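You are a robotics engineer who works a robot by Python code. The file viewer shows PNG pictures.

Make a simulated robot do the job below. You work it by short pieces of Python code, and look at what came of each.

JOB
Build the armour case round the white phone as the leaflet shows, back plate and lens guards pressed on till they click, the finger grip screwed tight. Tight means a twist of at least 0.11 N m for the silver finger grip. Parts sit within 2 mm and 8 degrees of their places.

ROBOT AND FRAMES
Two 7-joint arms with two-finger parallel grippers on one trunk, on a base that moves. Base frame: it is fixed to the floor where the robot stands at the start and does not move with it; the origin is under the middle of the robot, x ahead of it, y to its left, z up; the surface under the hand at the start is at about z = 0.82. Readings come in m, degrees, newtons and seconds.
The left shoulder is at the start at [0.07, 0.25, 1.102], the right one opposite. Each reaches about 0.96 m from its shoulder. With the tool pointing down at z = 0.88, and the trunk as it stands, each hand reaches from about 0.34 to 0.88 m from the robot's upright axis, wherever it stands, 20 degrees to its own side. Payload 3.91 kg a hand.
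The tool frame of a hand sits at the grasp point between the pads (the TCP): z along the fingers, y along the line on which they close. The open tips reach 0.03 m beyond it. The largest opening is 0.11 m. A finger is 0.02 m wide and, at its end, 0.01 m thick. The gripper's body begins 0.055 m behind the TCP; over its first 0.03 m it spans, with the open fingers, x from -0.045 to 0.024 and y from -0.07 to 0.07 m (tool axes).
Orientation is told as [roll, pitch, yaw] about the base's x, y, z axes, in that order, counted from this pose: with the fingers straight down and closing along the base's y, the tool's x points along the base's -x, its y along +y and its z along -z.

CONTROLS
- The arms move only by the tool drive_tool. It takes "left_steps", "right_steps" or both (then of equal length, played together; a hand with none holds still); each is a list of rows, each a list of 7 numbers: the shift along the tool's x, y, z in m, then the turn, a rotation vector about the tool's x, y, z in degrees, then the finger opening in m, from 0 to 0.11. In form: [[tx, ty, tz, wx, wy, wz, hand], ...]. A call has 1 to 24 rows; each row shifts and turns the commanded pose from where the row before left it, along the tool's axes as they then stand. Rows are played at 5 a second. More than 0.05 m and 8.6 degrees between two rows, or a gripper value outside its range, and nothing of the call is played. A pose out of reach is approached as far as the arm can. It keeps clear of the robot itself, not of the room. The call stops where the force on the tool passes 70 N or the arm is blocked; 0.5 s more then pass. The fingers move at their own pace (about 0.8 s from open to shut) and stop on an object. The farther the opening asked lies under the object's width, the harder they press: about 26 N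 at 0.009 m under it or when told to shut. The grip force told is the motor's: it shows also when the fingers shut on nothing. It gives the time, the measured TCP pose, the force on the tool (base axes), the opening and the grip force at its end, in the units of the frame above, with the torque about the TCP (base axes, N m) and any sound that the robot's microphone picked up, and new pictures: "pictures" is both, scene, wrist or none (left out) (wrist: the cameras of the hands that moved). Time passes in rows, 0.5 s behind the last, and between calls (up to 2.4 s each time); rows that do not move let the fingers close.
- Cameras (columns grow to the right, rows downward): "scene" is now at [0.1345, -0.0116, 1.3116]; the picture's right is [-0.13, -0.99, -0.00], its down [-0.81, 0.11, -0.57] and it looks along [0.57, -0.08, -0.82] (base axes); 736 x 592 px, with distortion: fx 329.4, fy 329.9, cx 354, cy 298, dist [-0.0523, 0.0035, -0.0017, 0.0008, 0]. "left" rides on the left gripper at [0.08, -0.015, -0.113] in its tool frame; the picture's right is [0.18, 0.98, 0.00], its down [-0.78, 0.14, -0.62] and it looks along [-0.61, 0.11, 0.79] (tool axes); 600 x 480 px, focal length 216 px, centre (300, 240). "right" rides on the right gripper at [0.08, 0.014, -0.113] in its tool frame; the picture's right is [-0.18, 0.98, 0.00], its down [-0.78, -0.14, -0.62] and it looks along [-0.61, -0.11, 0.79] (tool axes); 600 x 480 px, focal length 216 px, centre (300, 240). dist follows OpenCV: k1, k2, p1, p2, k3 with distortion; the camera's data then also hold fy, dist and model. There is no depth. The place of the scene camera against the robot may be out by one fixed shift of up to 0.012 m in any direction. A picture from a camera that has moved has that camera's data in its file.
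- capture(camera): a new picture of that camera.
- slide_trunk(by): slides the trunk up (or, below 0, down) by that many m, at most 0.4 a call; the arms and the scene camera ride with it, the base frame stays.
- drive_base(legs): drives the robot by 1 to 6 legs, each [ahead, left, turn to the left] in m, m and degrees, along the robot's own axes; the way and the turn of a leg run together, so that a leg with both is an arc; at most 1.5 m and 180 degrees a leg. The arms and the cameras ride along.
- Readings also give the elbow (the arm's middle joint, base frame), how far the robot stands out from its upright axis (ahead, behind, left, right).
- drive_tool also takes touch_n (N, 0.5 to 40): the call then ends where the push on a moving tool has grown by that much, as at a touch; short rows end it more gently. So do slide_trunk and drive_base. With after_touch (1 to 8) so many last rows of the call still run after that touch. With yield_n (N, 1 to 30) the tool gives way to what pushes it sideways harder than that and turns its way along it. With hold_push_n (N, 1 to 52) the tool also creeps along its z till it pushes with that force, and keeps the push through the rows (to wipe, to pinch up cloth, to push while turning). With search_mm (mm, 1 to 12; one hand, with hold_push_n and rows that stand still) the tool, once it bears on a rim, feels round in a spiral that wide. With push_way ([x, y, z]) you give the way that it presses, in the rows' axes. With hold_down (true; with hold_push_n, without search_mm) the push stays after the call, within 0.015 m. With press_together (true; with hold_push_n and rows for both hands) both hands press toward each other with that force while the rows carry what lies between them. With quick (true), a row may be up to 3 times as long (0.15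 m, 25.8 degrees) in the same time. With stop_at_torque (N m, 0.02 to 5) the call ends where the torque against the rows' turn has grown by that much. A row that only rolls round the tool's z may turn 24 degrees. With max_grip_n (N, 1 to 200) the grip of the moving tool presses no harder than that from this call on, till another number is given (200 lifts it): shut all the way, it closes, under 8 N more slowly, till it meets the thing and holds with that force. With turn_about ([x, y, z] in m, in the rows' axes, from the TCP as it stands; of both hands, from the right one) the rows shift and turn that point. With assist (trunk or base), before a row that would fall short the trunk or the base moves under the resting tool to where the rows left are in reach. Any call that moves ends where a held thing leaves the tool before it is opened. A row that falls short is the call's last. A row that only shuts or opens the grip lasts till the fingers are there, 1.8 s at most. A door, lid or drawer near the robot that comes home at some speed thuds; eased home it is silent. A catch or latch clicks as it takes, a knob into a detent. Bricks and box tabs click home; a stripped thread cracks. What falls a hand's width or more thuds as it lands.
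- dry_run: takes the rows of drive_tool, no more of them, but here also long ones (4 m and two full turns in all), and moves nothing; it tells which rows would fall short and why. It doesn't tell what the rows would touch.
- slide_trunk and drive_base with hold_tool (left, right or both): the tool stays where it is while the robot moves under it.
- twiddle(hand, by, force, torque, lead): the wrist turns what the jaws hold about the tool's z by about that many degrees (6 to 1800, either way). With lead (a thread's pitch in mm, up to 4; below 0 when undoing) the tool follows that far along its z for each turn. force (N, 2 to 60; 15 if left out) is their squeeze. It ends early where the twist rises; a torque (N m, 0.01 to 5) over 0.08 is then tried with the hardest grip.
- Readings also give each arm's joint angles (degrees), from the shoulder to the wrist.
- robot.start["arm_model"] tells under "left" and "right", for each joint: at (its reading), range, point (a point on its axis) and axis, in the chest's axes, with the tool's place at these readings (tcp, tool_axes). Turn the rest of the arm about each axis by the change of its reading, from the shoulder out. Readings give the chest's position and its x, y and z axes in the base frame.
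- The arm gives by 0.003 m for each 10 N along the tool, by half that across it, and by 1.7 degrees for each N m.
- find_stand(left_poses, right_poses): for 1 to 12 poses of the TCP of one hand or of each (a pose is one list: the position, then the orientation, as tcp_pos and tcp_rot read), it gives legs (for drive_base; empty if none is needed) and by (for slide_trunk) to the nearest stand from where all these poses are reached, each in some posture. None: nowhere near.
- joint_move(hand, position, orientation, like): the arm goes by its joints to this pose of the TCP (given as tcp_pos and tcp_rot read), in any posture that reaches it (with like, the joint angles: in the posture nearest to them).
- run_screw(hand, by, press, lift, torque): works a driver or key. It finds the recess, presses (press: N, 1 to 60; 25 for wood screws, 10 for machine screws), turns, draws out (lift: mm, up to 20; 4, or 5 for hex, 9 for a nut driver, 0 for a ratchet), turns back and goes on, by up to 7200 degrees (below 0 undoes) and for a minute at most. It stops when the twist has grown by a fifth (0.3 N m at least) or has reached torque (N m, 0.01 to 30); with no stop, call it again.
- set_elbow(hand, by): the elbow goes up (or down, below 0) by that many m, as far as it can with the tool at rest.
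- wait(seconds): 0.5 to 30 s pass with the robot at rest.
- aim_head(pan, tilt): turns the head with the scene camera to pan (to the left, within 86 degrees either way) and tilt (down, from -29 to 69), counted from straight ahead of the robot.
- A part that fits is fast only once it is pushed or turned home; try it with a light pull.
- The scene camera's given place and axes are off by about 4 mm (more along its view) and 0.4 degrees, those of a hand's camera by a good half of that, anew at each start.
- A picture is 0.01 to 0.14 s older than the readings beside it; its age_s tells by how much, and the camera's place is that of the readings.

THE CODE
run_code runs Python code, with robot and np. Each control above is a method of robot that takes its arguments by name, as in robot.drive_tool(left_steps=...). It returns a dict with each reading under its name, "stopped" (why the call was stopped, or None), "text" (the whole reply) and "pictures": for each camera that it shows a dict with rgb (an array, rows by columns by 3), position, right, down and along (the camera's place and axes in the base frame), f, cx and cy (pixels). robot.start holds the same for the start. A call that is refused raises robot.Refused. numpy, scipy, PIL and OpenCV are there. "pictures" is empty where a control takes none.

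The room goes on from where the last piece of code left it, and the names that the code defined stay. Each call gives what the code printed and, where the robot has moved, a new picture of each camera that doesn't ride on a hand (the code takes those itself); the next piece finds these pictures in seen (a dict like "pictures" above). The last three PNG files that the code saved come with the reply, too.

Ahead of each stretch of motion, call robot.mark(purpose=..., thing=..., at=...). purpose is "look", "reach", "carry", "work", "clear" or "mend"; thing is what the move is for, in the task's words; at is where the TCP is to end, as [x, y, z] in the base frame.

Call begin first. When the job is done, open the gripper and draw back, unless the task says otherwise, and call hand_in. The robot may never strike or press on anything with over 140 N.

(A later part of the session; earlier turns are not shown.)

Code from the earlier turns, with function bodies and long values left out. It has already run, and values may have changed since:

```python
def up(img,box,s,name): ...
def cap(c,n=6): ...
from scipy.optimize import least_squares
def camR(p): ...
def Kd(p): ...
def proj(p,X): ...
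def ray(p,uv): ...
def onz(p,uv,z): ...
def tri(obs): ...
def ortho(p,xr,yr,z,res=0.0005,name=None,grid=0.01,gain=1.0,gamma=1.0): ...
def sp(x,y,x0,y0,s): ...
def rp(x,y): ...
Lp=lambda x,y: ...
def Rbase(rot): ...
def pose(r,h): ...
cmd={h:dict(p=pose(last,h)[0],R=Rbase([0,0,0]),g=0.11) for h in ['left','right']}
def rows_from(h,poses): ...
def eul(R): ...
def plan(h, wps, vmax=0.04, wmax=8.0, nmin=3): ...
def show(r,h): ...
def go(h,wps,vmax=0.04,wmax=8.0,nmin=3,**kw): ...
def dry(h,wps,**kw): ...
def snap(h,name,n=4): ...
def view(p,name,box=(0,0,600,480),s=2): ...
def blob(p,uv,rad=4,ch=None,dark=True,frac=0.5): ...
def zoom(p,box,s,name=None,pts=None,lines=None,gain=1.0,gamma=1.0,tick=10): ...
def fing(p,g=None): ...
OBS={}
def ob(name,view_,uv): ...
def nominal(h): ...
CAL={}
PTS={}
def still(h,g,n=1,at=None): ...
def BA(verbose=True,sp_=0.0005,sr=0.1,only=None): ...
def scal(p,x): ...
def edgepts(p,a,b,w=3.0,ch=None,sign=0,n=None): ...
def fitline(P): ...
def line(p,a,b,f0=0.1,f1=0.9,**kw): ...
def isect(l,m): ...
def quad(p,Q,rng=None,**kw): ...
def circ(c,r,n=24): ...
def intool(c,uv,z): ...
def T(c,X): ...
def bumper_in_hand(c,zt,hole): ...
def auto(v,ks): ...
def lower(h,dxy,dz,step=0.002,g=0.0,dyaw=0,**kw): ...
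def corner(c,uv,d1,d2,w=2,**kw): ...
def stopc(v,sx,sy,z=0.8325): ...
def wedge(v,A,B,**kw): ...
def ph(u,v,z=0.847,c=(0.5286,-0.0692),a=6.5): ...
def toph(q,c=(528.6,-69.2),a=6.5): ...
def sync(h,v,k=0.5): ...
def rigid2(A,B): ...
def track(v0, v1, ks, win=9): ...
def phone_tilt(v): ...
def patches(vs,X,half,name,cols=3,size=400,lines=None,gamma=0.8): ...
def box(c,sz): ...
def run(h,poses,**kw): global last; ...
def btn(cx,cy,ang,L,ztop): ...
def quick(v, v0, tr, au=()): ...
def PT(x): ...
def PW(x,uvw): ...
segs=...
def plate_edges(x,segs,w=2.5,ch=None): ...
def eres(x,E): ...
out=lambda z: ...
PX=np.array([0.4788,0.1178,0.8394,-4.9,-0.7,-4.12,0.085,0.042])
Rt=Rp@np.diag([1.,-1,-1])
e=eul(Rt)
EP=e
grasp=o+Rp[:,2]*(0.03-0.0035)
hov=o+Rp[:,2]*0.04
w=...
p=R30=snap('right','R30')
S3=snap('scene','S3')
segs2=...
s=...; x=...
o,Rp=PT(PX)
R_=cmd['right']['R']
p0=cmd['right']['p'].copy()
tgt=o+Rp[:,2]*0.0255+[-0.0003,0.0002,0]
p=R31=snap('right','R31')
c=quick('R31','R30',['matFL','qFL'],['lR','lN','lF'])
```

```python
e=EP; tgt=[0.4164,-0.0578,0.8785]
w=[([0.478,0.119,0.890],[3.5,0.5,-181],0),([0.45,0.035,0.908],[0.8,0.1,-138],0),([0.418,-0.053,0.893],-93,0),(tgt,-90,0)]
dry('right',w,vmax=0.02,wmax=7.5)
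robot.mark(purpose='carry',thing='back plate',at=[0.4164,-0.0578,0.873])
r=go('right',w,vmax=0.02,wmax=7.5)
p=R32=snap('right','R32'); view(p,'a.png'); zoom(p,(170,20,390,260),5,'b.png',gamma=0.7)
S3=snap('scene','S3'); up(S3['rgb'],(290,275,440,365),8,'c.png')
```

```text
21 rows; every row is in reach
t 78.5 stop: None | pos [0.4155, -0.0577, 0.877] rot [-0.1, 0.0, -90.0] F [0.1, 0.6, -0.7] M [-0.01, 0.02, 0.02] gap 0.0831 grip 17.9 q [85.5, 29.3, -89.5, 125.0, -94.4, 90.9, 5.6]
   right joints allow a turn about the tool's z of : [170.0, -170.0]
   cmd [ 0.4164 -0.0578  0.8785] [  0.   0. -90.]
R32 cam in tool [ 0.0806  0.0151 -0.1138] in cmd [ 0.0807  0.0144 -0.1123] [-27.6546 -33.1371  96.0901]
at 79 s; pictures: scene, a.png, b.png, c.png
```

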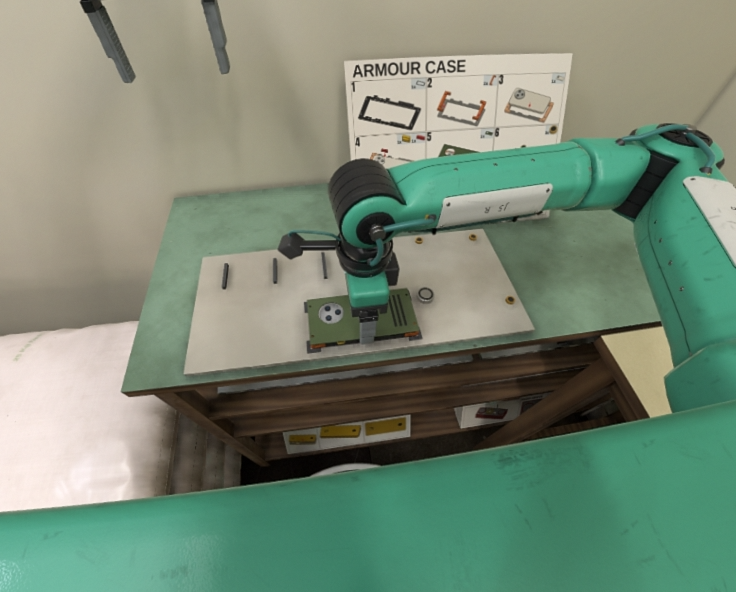

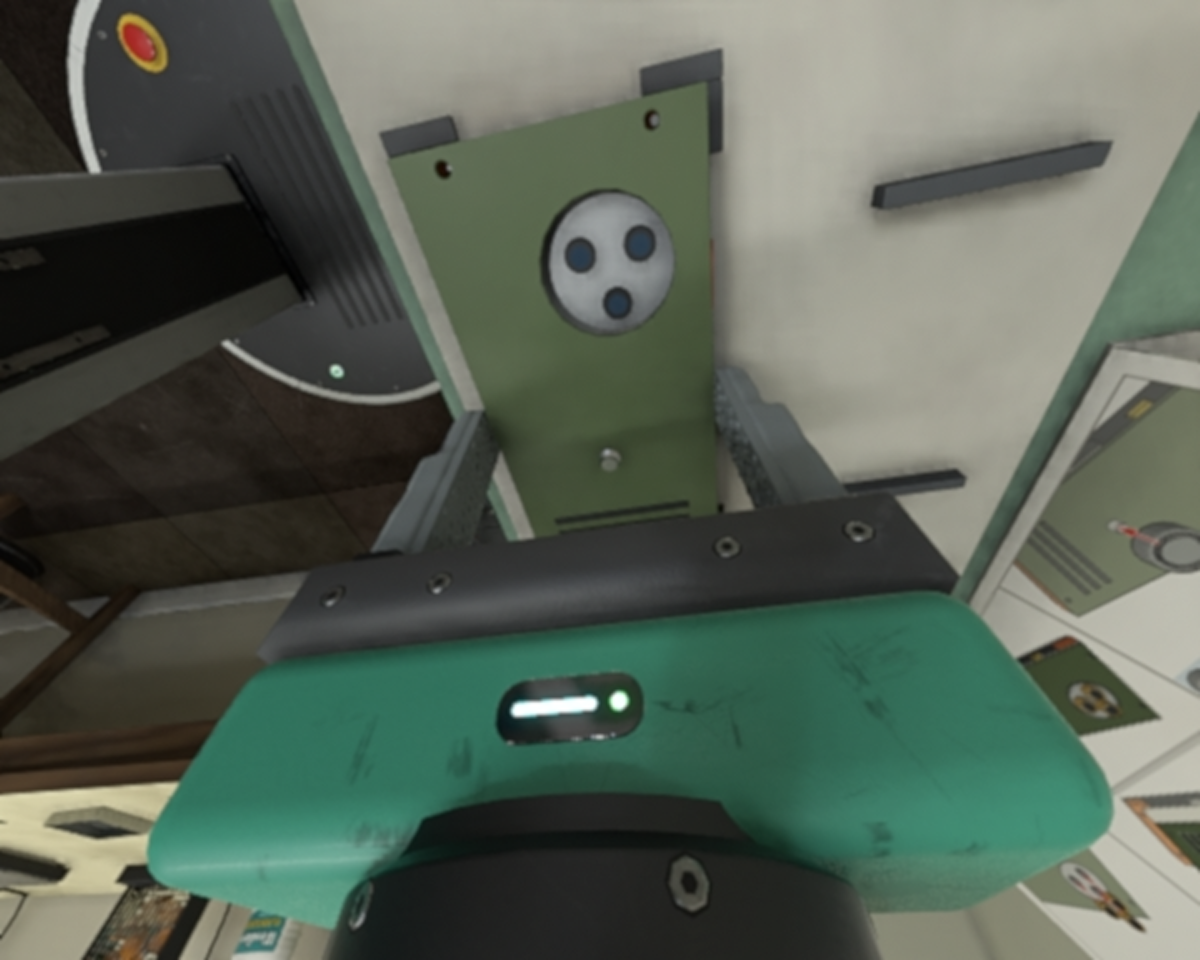

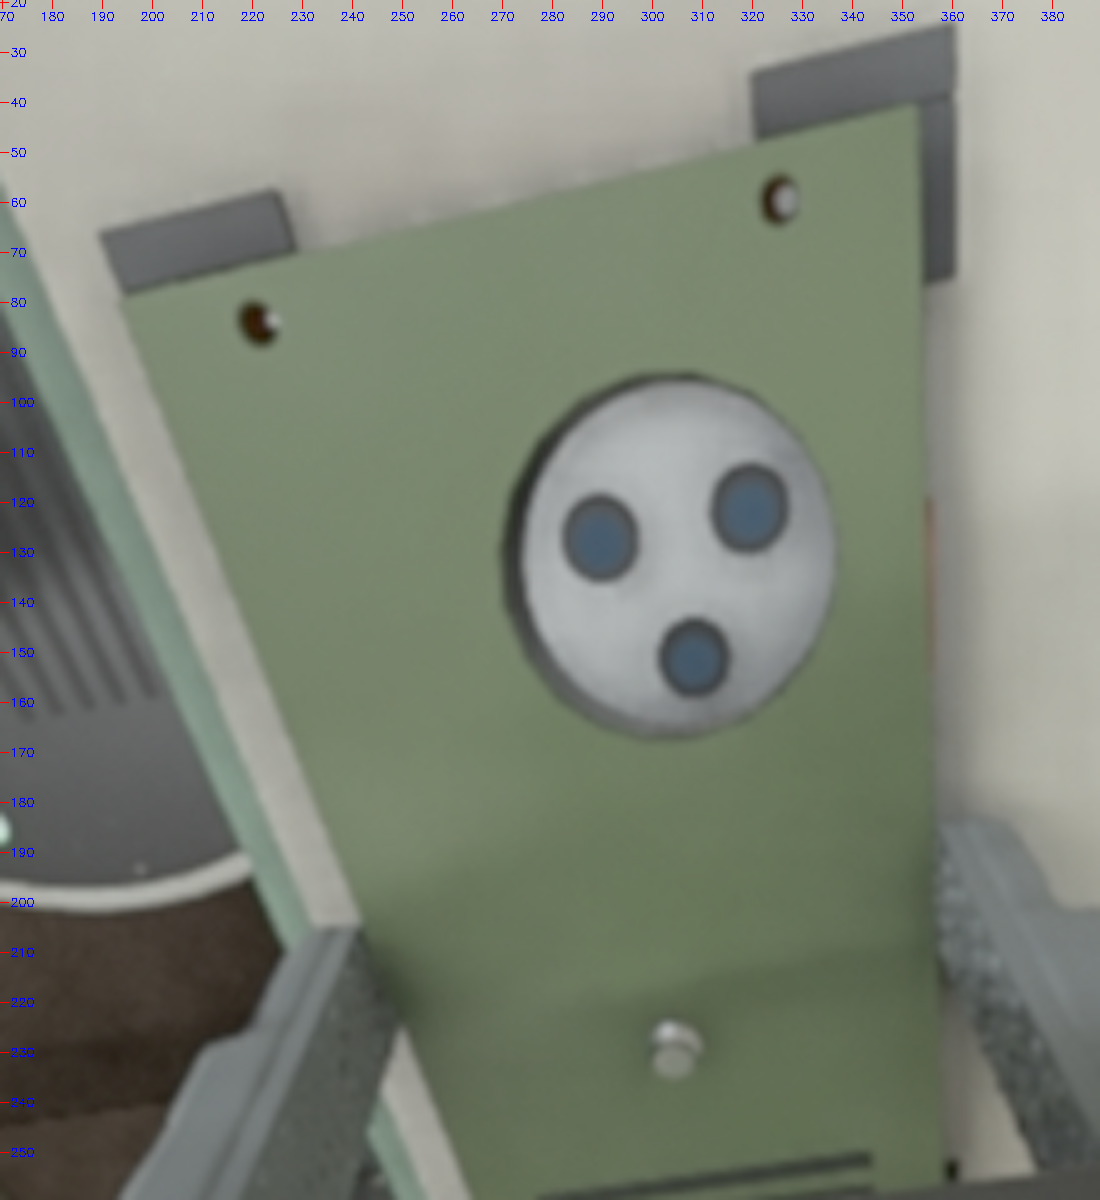

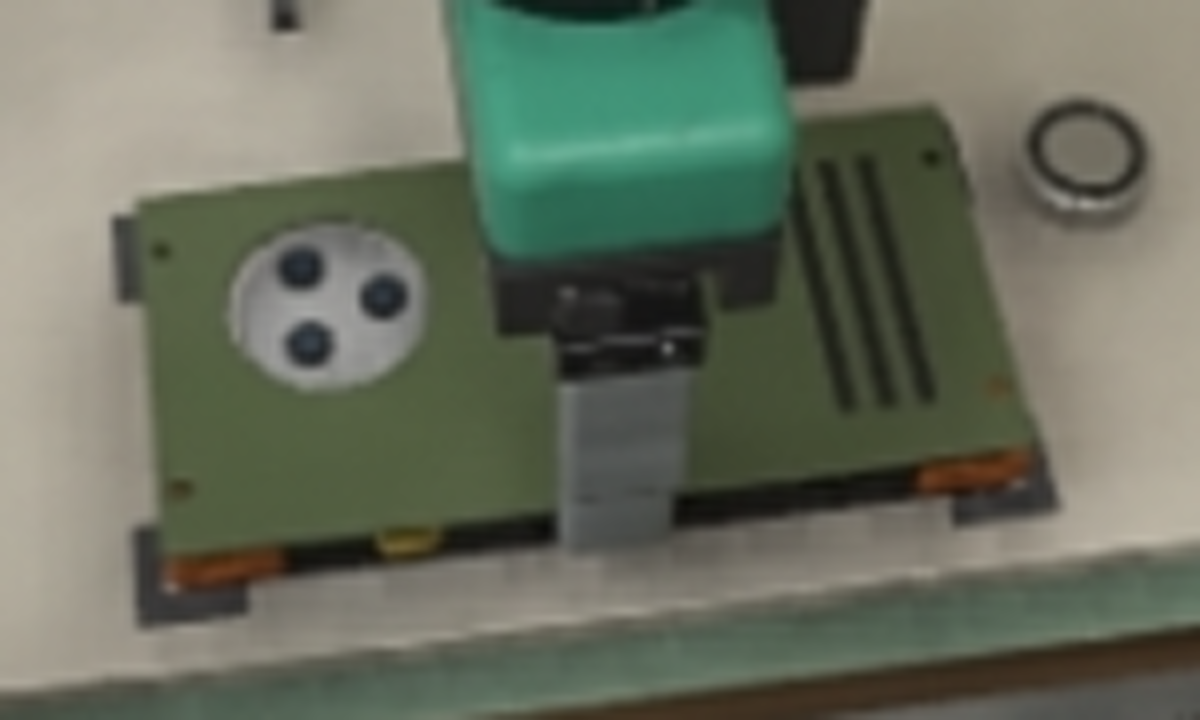

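```python
c=quick('R32','R17',['leafc'],['lR','lN','lF'])
ob('sFL','R32',corner(R32,Lp(722,47),Lp(641,69),Lp(722,148))); ob('sNL','R32',Lp(379,132)); c=quick('R32','R17',[],[])
zt=T(c,[0,0,0.0279])[2]
def plate_now(v,zt):
    x=np.array([0.4160,-0.0573,zt,0,0,90,0.0853,0.0422])
    sg=[(v,'u',1,(-0.024,0.024)),(v,'v',1,(0.015,0.08)),(v,'v',1,(-0.05,-0.015)),(v,'v',-1,(0.012,0.024)),(v,'v',-1,(0.052,0.068)),(v,'v',-1,(-0.045,-0.025))]
    for it in range(2):
        E=plate_edges(x,sg,2,ch=[0,0,1]); f=lambda d:x+[d[0]*1e-3,d[1]*1e-3,0,0,0,d[2],0,0]
        s=least_squares(lambda d:eres(f(d),E),np.zeros(3),loss='soft_l1',f_scale=0.3); x=f(s.x)
    print(x,s.fun.round(1)); return x
x=plate_now('R32',zt)
print('holes',onz(c,[(221.3,84.4),(325.6,59.5)],zt),'pins',onz(c,[(326.8,59.7)],0.8443),PTS['qFL'],PTS['pFR'],PTS['pNR'],PTS['pNL'])
print('frame edge',wedge('R26',[0.4585,0.003,0.8427],[0.4585,-0.005,0.8427],w=2),wedge('R26',[0.4585,-0.075,0.8427],[0.4585,-0.115,0.8427],w=2))
```

```text
leafc [-1.5 -0.4] 0.3; 
lR [ 1.  -0.5]; lN [ 0.9 -1.1]; lF [ 1.1 -1.2]; 
R32 tcp [ 0.4153 -0.0578  0.878 ] [ -0.03  -0.03 -89.88] -cmd [-1.1  0.  -0.5] {'leafc': 1.0, 'lR': 0.4, 'lF': 0.3, 'lN': 0.2}
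R32 tcp [ 0.4153 -0.0576  0.8786] [ -0.02   0.03 -89.98] -cmd [-1.1  0.2  0.1] {'leafc': 0.5, 'sNL': 0.6, 'sFL': 1.0, 'lR': 0.4, 'lF': 0.6, 'lN': 0.4}
[ 0.4157 -0.0573  0.8507  0.      0.     90.2044  0.0853  0.0422] [ 0.1 -0.1  0.1  0.3 -0.1 -0.1  0.5 -0.1  0.5  0.  -0.3  0.3]
holes [[0.3874 0.0231 0.8507]
 [0.4432 0.0233 0.8507]] pins [0.4445 0.0232 0.8443] [0.4445 0.023  0.8443] [ 0.445  -0.1376  0.8437] [ 0.389  -0.1373  0.8435] [0.3881 0.0233 0.8433]
frame edge (array([459.37,   2.96]), array([459.04,  -5.02])) (array([459., -75.]), array([ 458.88, -115.  ]))
at 79 s; pictures: none, as the robot has not moved
```

```python
r=lower('right',(0.0009,0.0),0.008,0.001,touch_n=4)
p=R33=snap('right','R33'); zoom(p,(170,20,390,260),5,'b.png',gamma=0.7)
S3=snap('scene','S3'); up(S3['rgb'],(290,275,440,365),8,'c.png')
c=quick('R33','R32',['leafc','sFL','sNL'],['lR','lN','lF']); x=plate_now('R33',T(c,[0,0,0.0279])[2])
```

```text
t 80.4 stop: stopped in row 7 (right hand): the force on the tool changed by as much as was asked; the commanded pose now lies on the row's line, as far along as the tool got | pos [0.4168, -0.0591, 0.8742] rot [0.0, 0.0, -90.0] F [0.3, 0.2, -0.8] M [-0.01, -0.06, 0.01] gap 0.0831 grip 17.9 q [85.2, 29.4, -89.7, 124.8, -94.9, 90.7, 5.4]
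   right joints allow a turn about the tool's z of : [170.0, -170.0]
   stopped in row 7 (right hand) : the force on the tool changed by as much as was asked; the commanded pose now lies on the row's line, as far along as the tool got
   cmd [ 0.4173 -0.0578  0.8742] [  0.   0. -90.]
R33 cam in tool [ 0.0811  0.0151 -0.1131] in cmd [ 0.0798  0.0146 -0.1131] [-27.621  -33.1127  96.191 ]
leafc [-0.1  0.1] 0.33; sFL [1.4 0.9] 0.06; sNL [2.5 0.5] 0.08; 
lR [1.6 0.1]; lN [ 1.8 -0.1]; lF [ 1.6 -0.1]; 
R33 tcp [ 0.4163 -0.0582  0.8751] [  0.05   0.06 -90.02] -cmd [-1.  -0.4  0.9] {'leafc': 0.6, 'sNL': 0.5, 'sFL': 0.9, 'lR': 0.2, 'lF': 0.3, 'lN': 0.3}
[ 0.4167 -0.0579  0.8472  0.      0.     90.3902  0.0853  0.0422] [-0.5  0.6 -0.8  0.6  0.1 -0.1  0.4  0.3  0.1 -0.5 -0.3 -0.2]
at 80 s; pictures: scene, b.png, c.png
```

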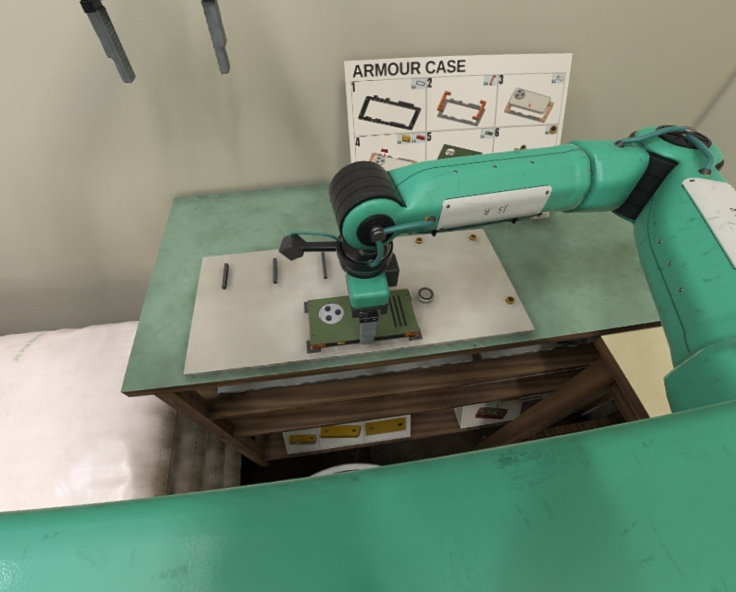

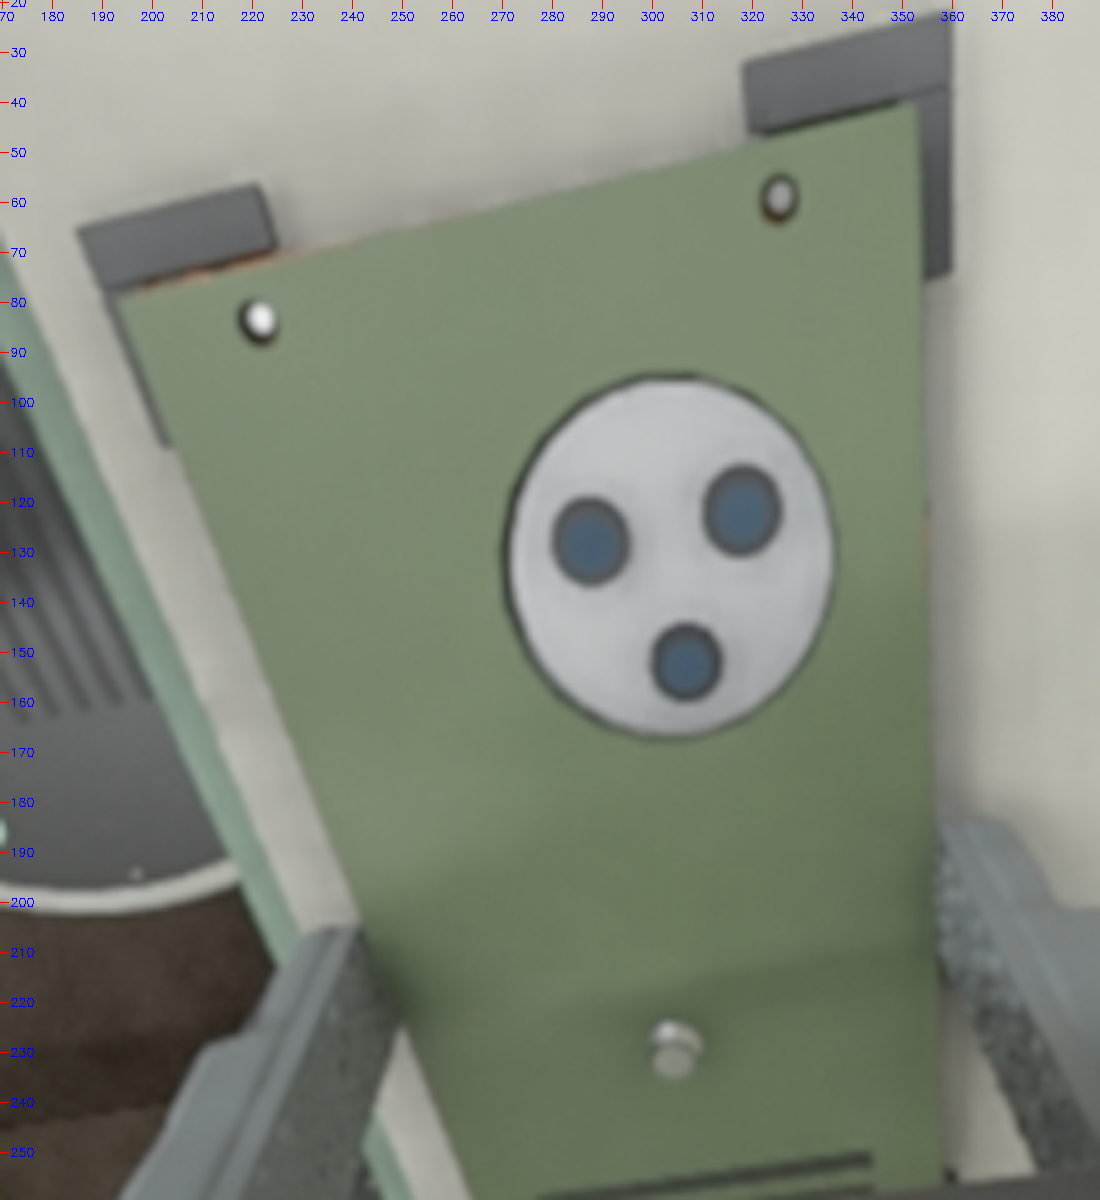

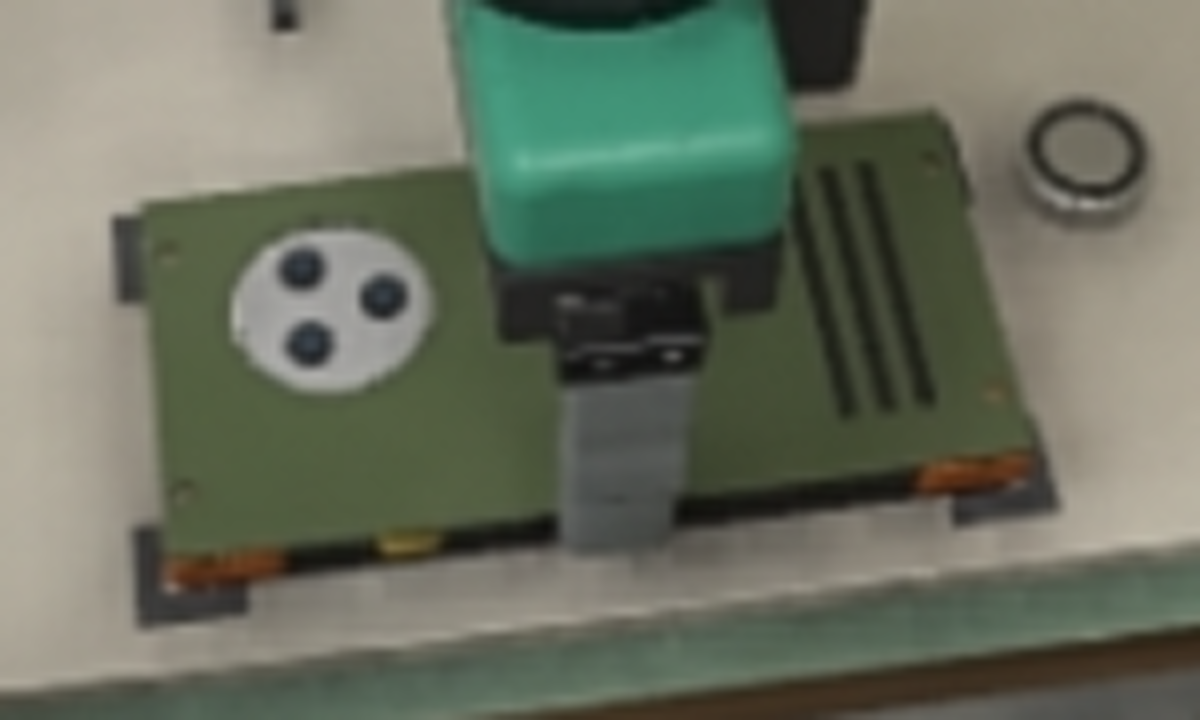

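```python
robot.mark(purpose='work',thing='back plate',at=[0.4164,-0.0578,0.8725])
r=run('right',still('right',0.0,8),hold_push_n=22)
print(r['text'][-700:])
p=R34=snap('right','R34'); zoom(p,(170,20,390,260),5,'b.png',gamma=0.7)
S3=snap('scene','S3'); up(S3['rgb'],(290,275,440,365),8,'c.png')
c=quick('R34','R33',['leafc','sFL','sNL'],['lR','lN','lF']); x=plate_now('R34',T(c,[0,0,0.0279])[2])
```

```text
t 82.3 stop: None | pos [0.416, -0.0578, 0.8654] rot [0.3, 0.2, -89.9] F [-0.6, 0.7, 15.2] M [0.01, 0.03, 0.02] gap 0.0838 grip 18.7 q [84.2, 29.5, -90.4, 124.7, -96.4, 90.0, 5.1]
   left_mean force : [-0.25, -0.23, 0.08]
   right_mean force : [-0.24, 0.08, 13.57]
   right joints allow a turn about the tool's z of : [170.0, -170.0]
   heard : snap
   cmd [ 0.4173 -0.0578  0.8742] [  0.   0. -90.]
0.4178, 1.1886]
right_tcp_pos: [0.416, -0.0578, 0.8654]
right_tcp_rot: [0.3, 0.2, -89.9]
right_ft_force: [-0.6, 0.7, 15.2]
right_mean force: [-0.24, 0.08, 13.57]
right_moment: [0.01, 0.03, 0.02]
right_finger_gap: 0.0838
right_grasp_force: 18.7
right_joint angles: [84.2, 29.5, -90.4, 124.7, -96.4, 90.0, 5.1]
right_elbow: [0.4268, -0.427, 1.0595]
right joints allow a turn about the tool's z of: [170.0, -170.0]
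trunk travel left (down, up): [-0.529, 0.411]
robot x, y, heading: [0.0003, -0.0006, -0.1]
stands out: [0.681, 0.29, 0.5, 0.494]
chest position: [0.0037, 0.0007, 1.0951]
chest axes: [[1.0, 0.0, -0.0032], [0.0, 1.0, -0.0002], [0.0032, 0.0002, 1.0]]
head pan, tilt: [-7.7, 54.7]
heard: snap
R34 cam in tool [ 0.0807  0.0163 -0.1119] in cmd [ 0.0803  0.0143 -0.1035] [-27.5997 -33.357   96.0677]
leafc [ 0.  -0.8] 0.22; sFL [ 0.7 -0.8] 0.06; sNL [ 1.  -0.6] 0.04; 
lR [ 0.9 -0.8]; lN [ 1.  -1.2]; lF [ 0.9 -1.2]; 
R34 tcp [ 0.4163 -0.0579  0.8657] [  0.25   0.18 -89.93] -cmd [-1.  -0.1 -8.5] {'leafc': 0.7, 'sNL': 0.7, 'sFL': 0.9, 'lR': 0.2, 'lF': 0.3, 'lN': 0.3}
[ 0.4179 -0.057   0.8378  0.      0.     90.0613  0.0853  0.0422] [-0.1  0.1 -1.9 -0.8 -3.5 -3.6  0.1  0.1 -0.2 -0.4  0.3  1. ]
at 82 s; pictures: scene, b.png, c.png
```

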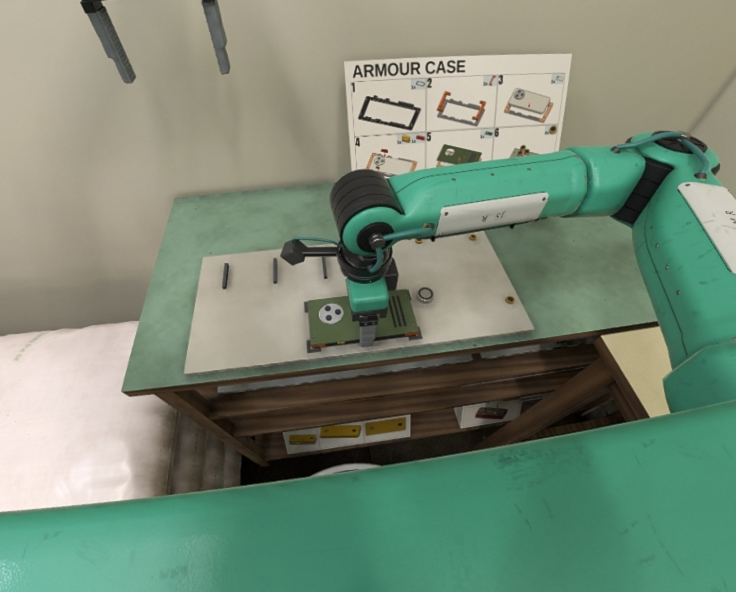

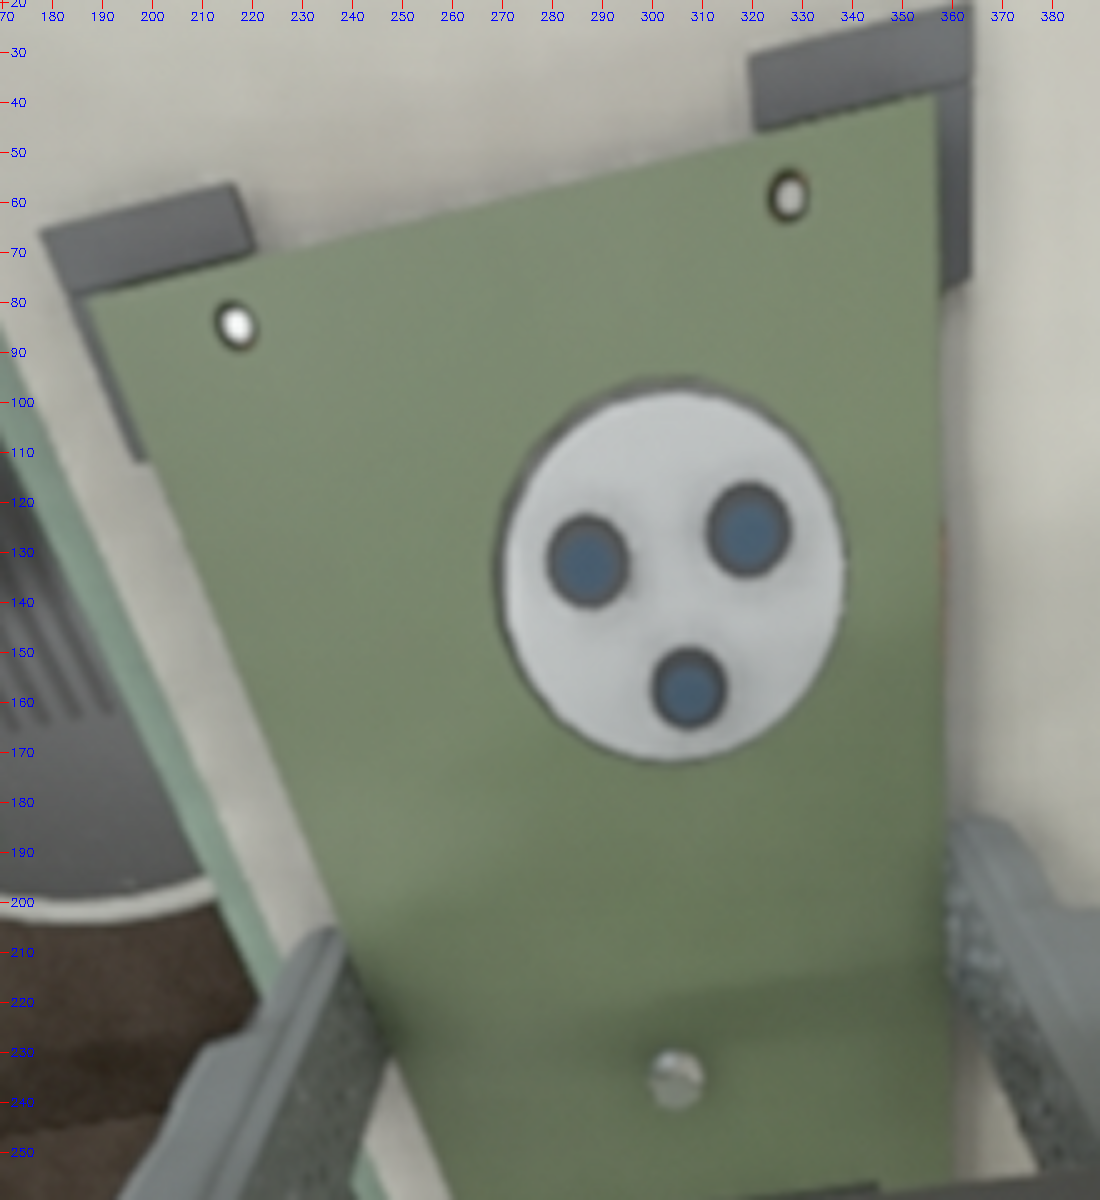

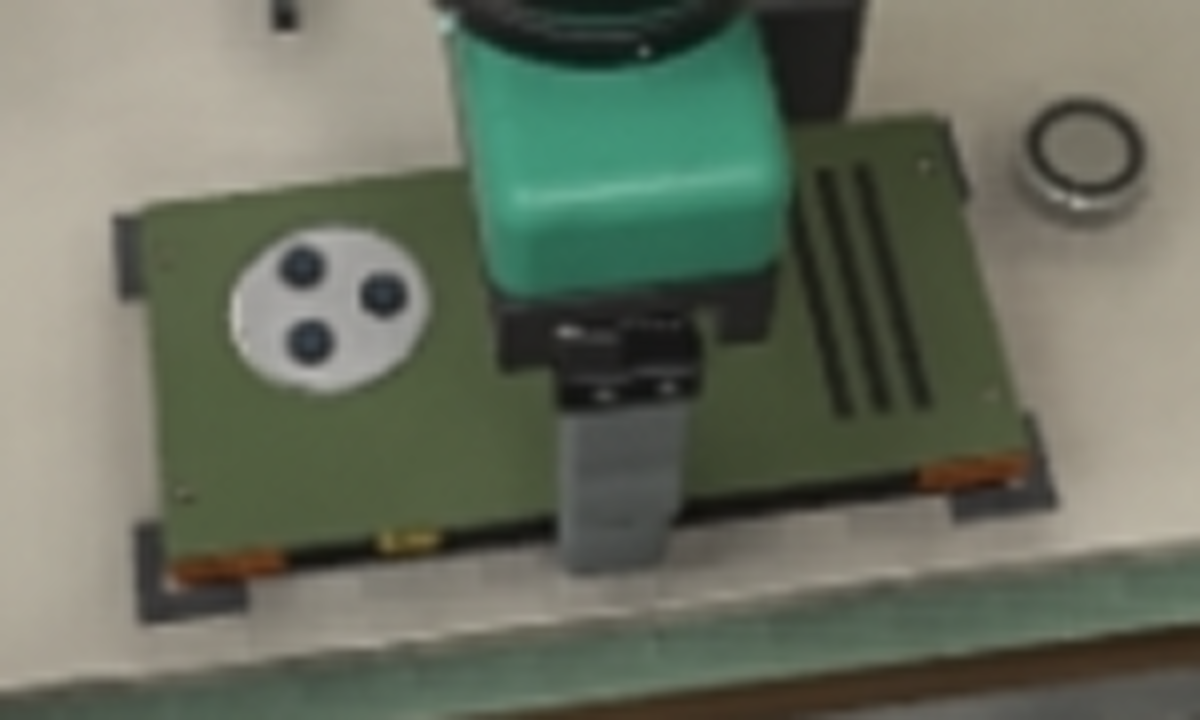

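```python
r=robot.wait(seconds=0.5); last=r; show(r,'right')
```

```text
t 82.8 stop: None | pos [0.416, -0.0578, 0.865] rot [0.2, 0.2, -89.9] F [-1.2, -0.5, 13.7] M [-0.01, 0.01, 0.01] gap 0.0835 grip 17.9 q [84.2, 29.5, -90.5, 124.6, -96.4, 90.0, 5.1]
   left_mean force : [0.4, 0.14, -0.53]
   right_mean force : [-0.52, -0.38, 15.0]
at 83 s; pictures: scene
```

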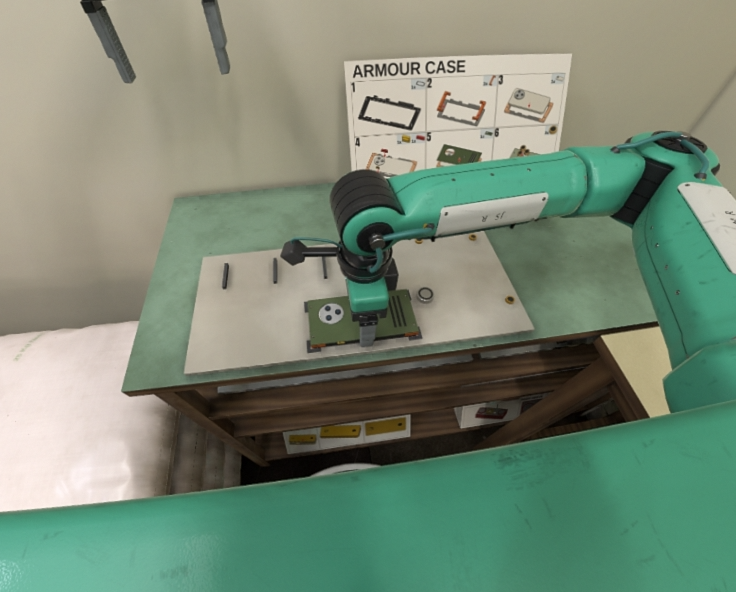

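```python
cmd['right']['p'][2]=0.8607
def rise(h,dz,n=3,hold=2,g=0.0,**kw):
    p=cmd[h]['p'].copy(); R=cmd[h]['R']; ps=[(p+[0,0,dz*i/n],R,g) for i in range(1,n+1)]
    return run(h,ps+[ps[-1]]*hold,**kw)
r=rise('right',0.0025,2,0)
```

```text
t 83.3 stop: None | pos [0.416, -0.0578, 0.865] rot [0.2, 0.2, -89.9] F [0.8, -0.9, 9.7] M [0.01, -0.01, 0.02] gap 0.0833 grip 18.1 q [84.2, 29.5, -90.4, 124.7, -96.4, 90.0, 5.1]
   right joints allow a turn about the tool's z of : [170.0, -170.0]
   cmd [ 0.4173 -0.0578  0.8632] [  0.   0. -90.]
at 83 s; pictures: scene
```

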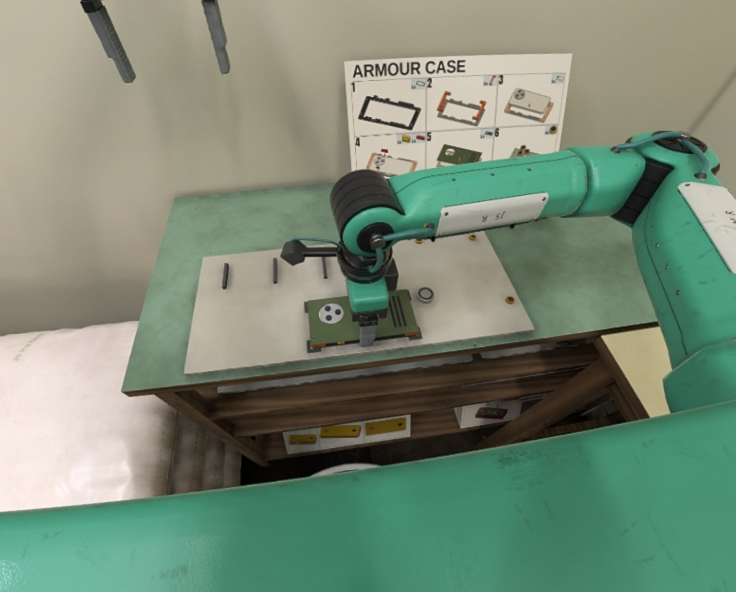

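```python
r=rise('right',0.0055,3,3)
p=R35=snap('right','R35'); zoom(p,(170,20,390,260),5,'b.png',gamma=0.7)
S4=snap('scene','S4'); up(S4['rgb'],(290,275,440,365),8,'c.png')
c=quick('R35','R34',['leafc','sFL','sNL'],[])
for k in('lR','lN','lF'): print(k,blob(R35,OBS[k]['R34'],12,0)-blob(R34,OBS[k]['R34'],12,0),'if left behind',proj(c,PTS[k])-proj(CAL['R34'],PTS[k]))
```

```text
t 84.6 stop: None | pos [0.4159, -0.0579, 0.8654] rot [0.2, 0.4, -89.9] F [1.3, 4.3, -3.6] M [0.17, -0.05, 0.03] gap 0.0833 grip 17.6 q [84.2, 29.7, -90.3, 124.9, -96.4, 89.9, 5.2]
   left_mean force : [0.09, -0.11, 0.15]
   right_mean force : [1.21, 4.3, -3.58]
   right joints allow a turn about the tool's z of : [170.0, -170.0]
   cmd [ 0.4173 -0.0578  0.8687] [  0.   0. -90.]
R35 cam in tool [ 0.0791  0.0168 -0.1134] in cmd [ 0.0782  0.0149 -0.1107] [-27.5372 -33.267   96.0996]
leafc [0.4 0.4] 0.23; sFL [1.4 0.8] 0.02; sNL [1.5 0.6] 0.05; 
R35 tcp [ 0.4167 -0.058   0.8657] [  0.08   0.4  -89.9 ] -cmd [-0.6 -0.2 -3. ] {'leafc': 0.4, 'sNL': 0.2, 'sFL': 0.2}
lR [0.0781 0.195 ] if left behind [-0.6484  0.0149]
lN [0.0067 0.1517] if left behind [-0.6512 -0.0026]
lF [0.089  0.1589] if left behind [-0.7046  0.0485]
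at 85 s; pictures: scene, b.png, c.png
```

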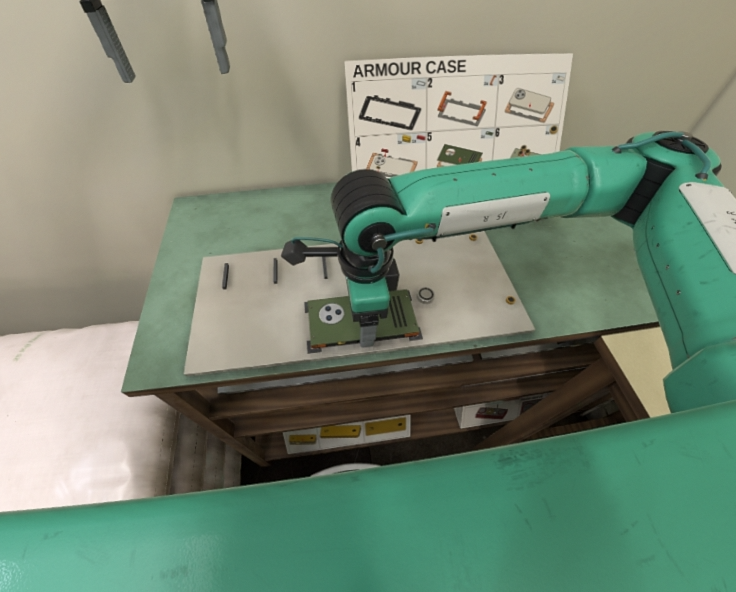

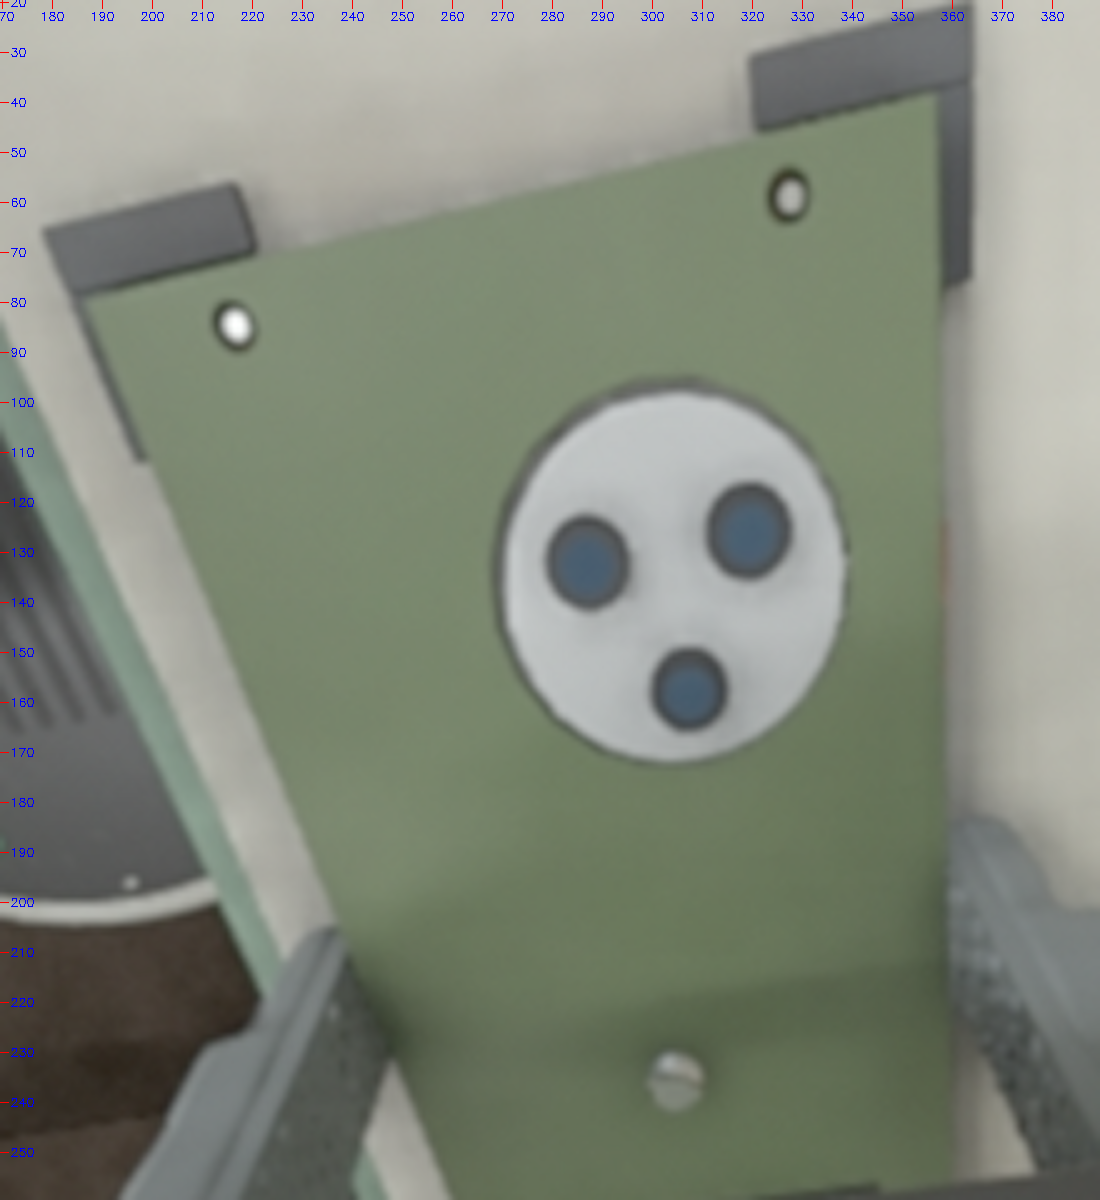

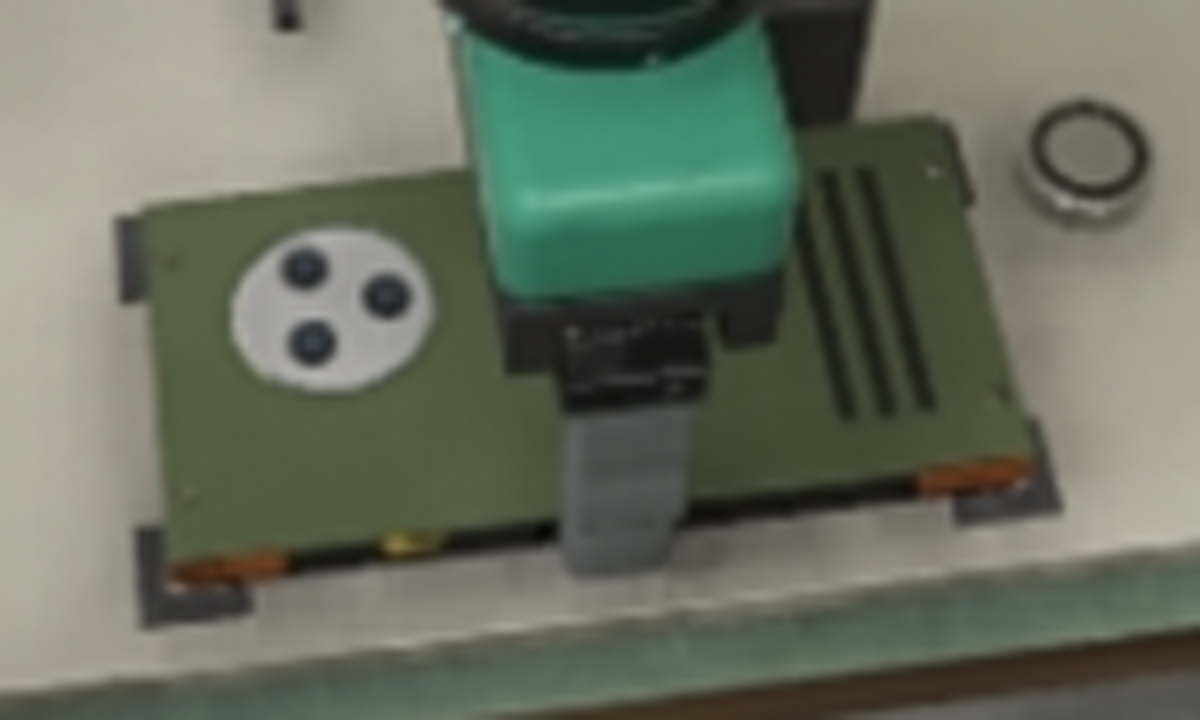

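```python
p0=cmd['right']['p']+[0.0001,0.0007,0.0005]
r=run('right',[(p0,cmd['right']['R'],0)]*4)
p=R36=snap('right','R36'); zoom(p,(170,20,390,260),5,'b.png',gamma=0.7)
c=quick('R36','R35',['leafc','sFL','sNL'],[])
for k in('lR','lN','lF'): print(k,blob(R36,OBS[k]['R34'],12,0)-blob(R34,OBS[k]['R34'],12,0))
for k in('sFL','sNL'): print(k,OBS[k]['R36']-OBS[k]['R34'])
```

```text
t 85.5 stop: None | pos [0.4161, -0.0578, 0.8658] rot [-0.1, 0.2, -89.9] F [-0.8, 3.6, -3.2] M [0.09, 0.03, -0.02] gap 0.0833 grip 17.3 q [84.2, 29.5, -90.3, 124.7, -96.1, 90.0, 5.1]
   left_mean force : [-0.24, 0.23, -0.07]
   right_mean force : [-0.22, 2.57, -3.42]
   right joints allow a turn about the tool's z of : [170.0, -170.0]
   cmd [ 0.4174 -0.0571  0.8692] [  0.   0. -90.]
R36 cam in tool [ 0.0797  0.0155 -0.1119] in cmd [ 0.0786  0.0143 -0.1088] [-27.5864 -33.0103  96.0893]
leafc [-0.9 -0.6] 0.07; sFL [-0.9  0.3] 0.04; sNL [0.3 0.3] 0.03; 
R36 tcp [ 0.4169 -0.0579  0.8658] [ -0.1    0.27 -89.91] -cmd [-0.5 -0.8 -3.4] {'leafc': 0.2, 'sNL': 0.3, 'sFL': 0.4}
lR [0.0431 0.1962]
lN [-0.001  0.19 ]
lF [0.0595 0.1863]
sFL [-0.2245 -0.0278]
sNL [ 0.5371 -0.0858]
at 86 s; pictures: scene, b.png
```

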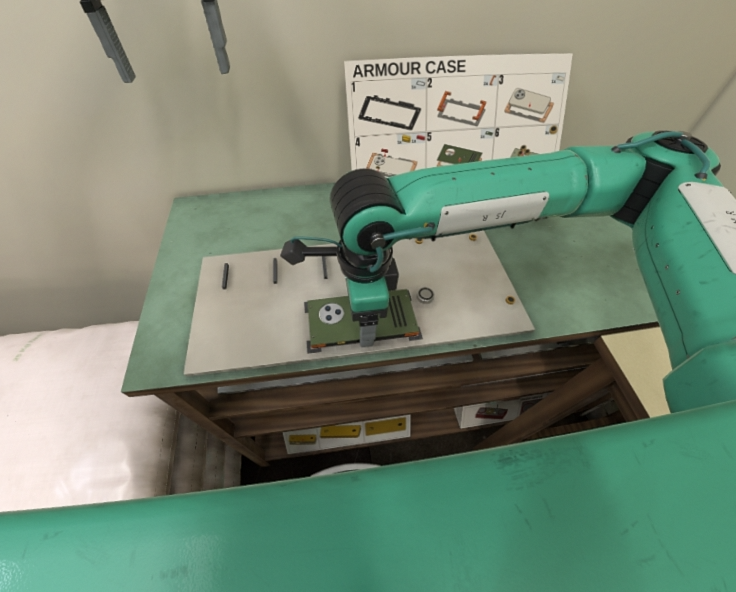

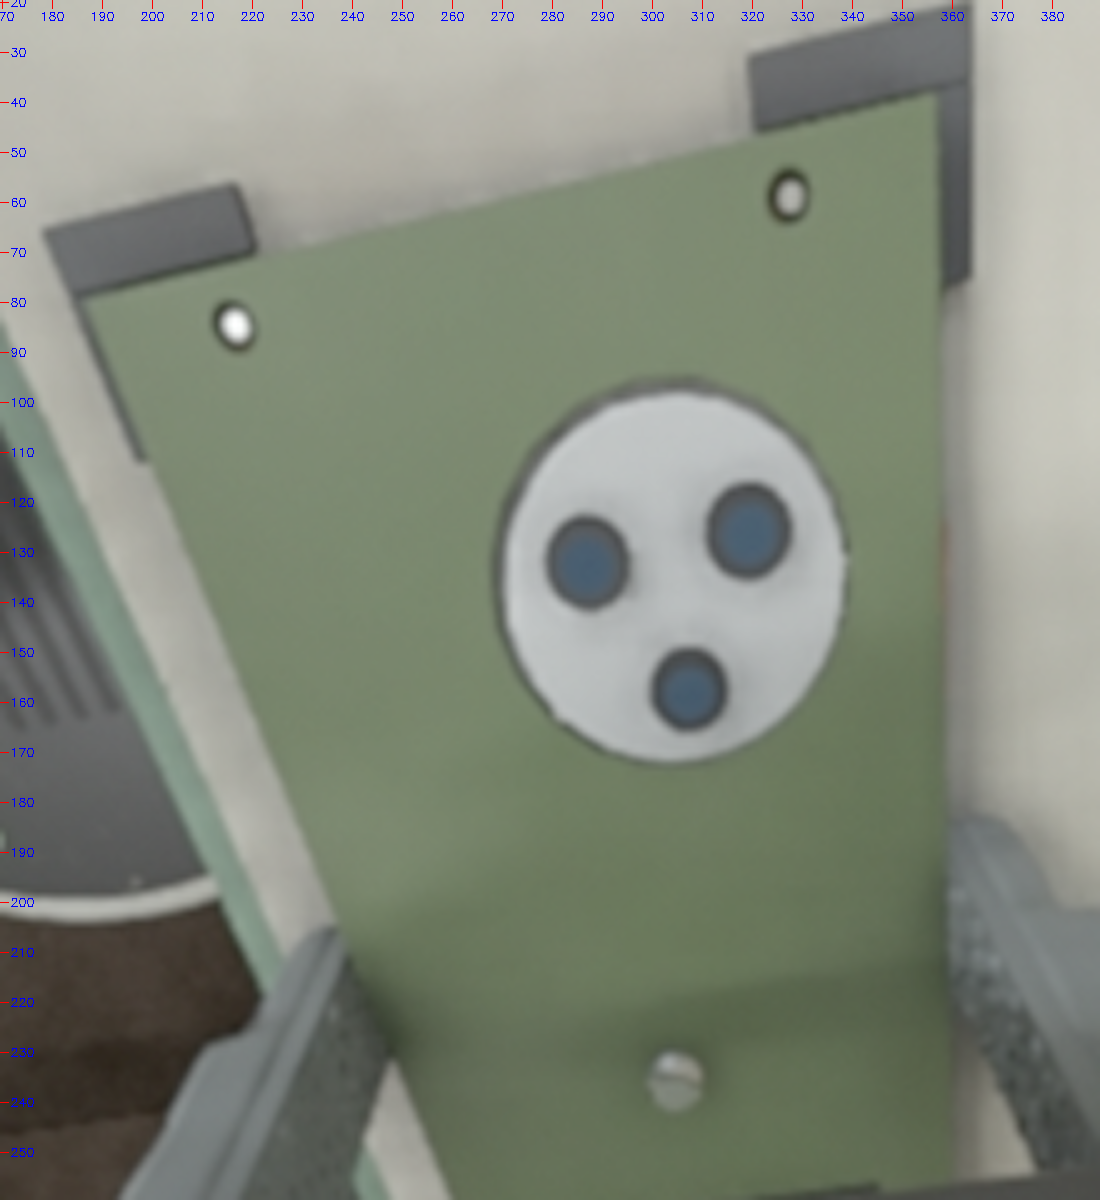

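```python
robot.mark(purpose='clear',thing='back plate',at=[0.4168,-0.0578,0.865])
p0=cmd['right']['p']+[0,0.0003,-0.0018]; R_=cmd['right']['R']
r=run('right',[(p0,R_,0),(p0,R_,0),(p0,R_,0.097)])
cmd['right']['p']=cmd['right']['p']+[-0.0005,-0.001,-0.002]
g=PTS['g2']; print(g,PTS['g1'],PTS['g3'])
robot.mark(purpose='reach',thing='first lens guard',at=[float(g[0]),float(g[1])-0.002,0.863])
w=[([0.419,-0.060,0.887],-90,0.097),([0.49,-0.125,0.902],-90,0.06),([g[0]-0.005,g[1],0.888],-90,0.03),([g[0],g[1]-0.002,0.873],-90,0.028)]
r=go('right',w,vmax=0.03)
p=R37=snap('right','R37'); view(p,'a.png'); zoom(p,(260,170,340,240),14,'b.png',gamma=0.7)
S4=snap('scene','S4'); up(S4['rgb'],(290,275,440,365),8,'c.png')
```

```text
t 86.4 stop: None | pos [0.4159, -0.0588, 0.8652] rot [0.2, 0.2, -89.9] F [-0.5, -0.3, -0.2] M [-0.01, -0.01, -0.03] gap 0.0974 grip 0.0 q [84.2, 29.6, -90.4, 124.9, -96.4, 90.1, 5.2]
   left_mean force : [-0.1, 0.38, 0.02]
   right_mean force : [0.32, 1.42, -0.81]
   right joints allow a turn about the tool's z of : [170.0, -170.0]
   cmd [ 0.4174 -0.0568  0.8674] [  0.   0. -90.]
[ 0.5798 -0.1964  0.837 ] [ 0.4187 -0.3168  0.837 ] [ 0.5744 -0.3053  0.837 ]
t 90.3 stop: None | pos [0.58, -0.1995, 0.8724] rot [0.1, 0.1, -89.7] F [0.6, 1.1, 0.5] M [-0.02, -0.01, 0.03] gap 0.028 grip 0.1 q [85.9, 43.3, -88.8, 103.5, -93.4, 88.9, -30.1]
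   right joints allow a turn about the tool's z of : [200.0, -140.0]
   cmd [ 0.5798 -0.1984  0.873 ] [  0.   0. -90.]
R37 cam in tool [ 0.08    0.016  -0.1117] in cmd [ 0.0788  0.0156 -0.1113] [-27.4656 -33.0906  96.1291]
at 90 s; pictures: scene, a.png, b.png, c.png
```

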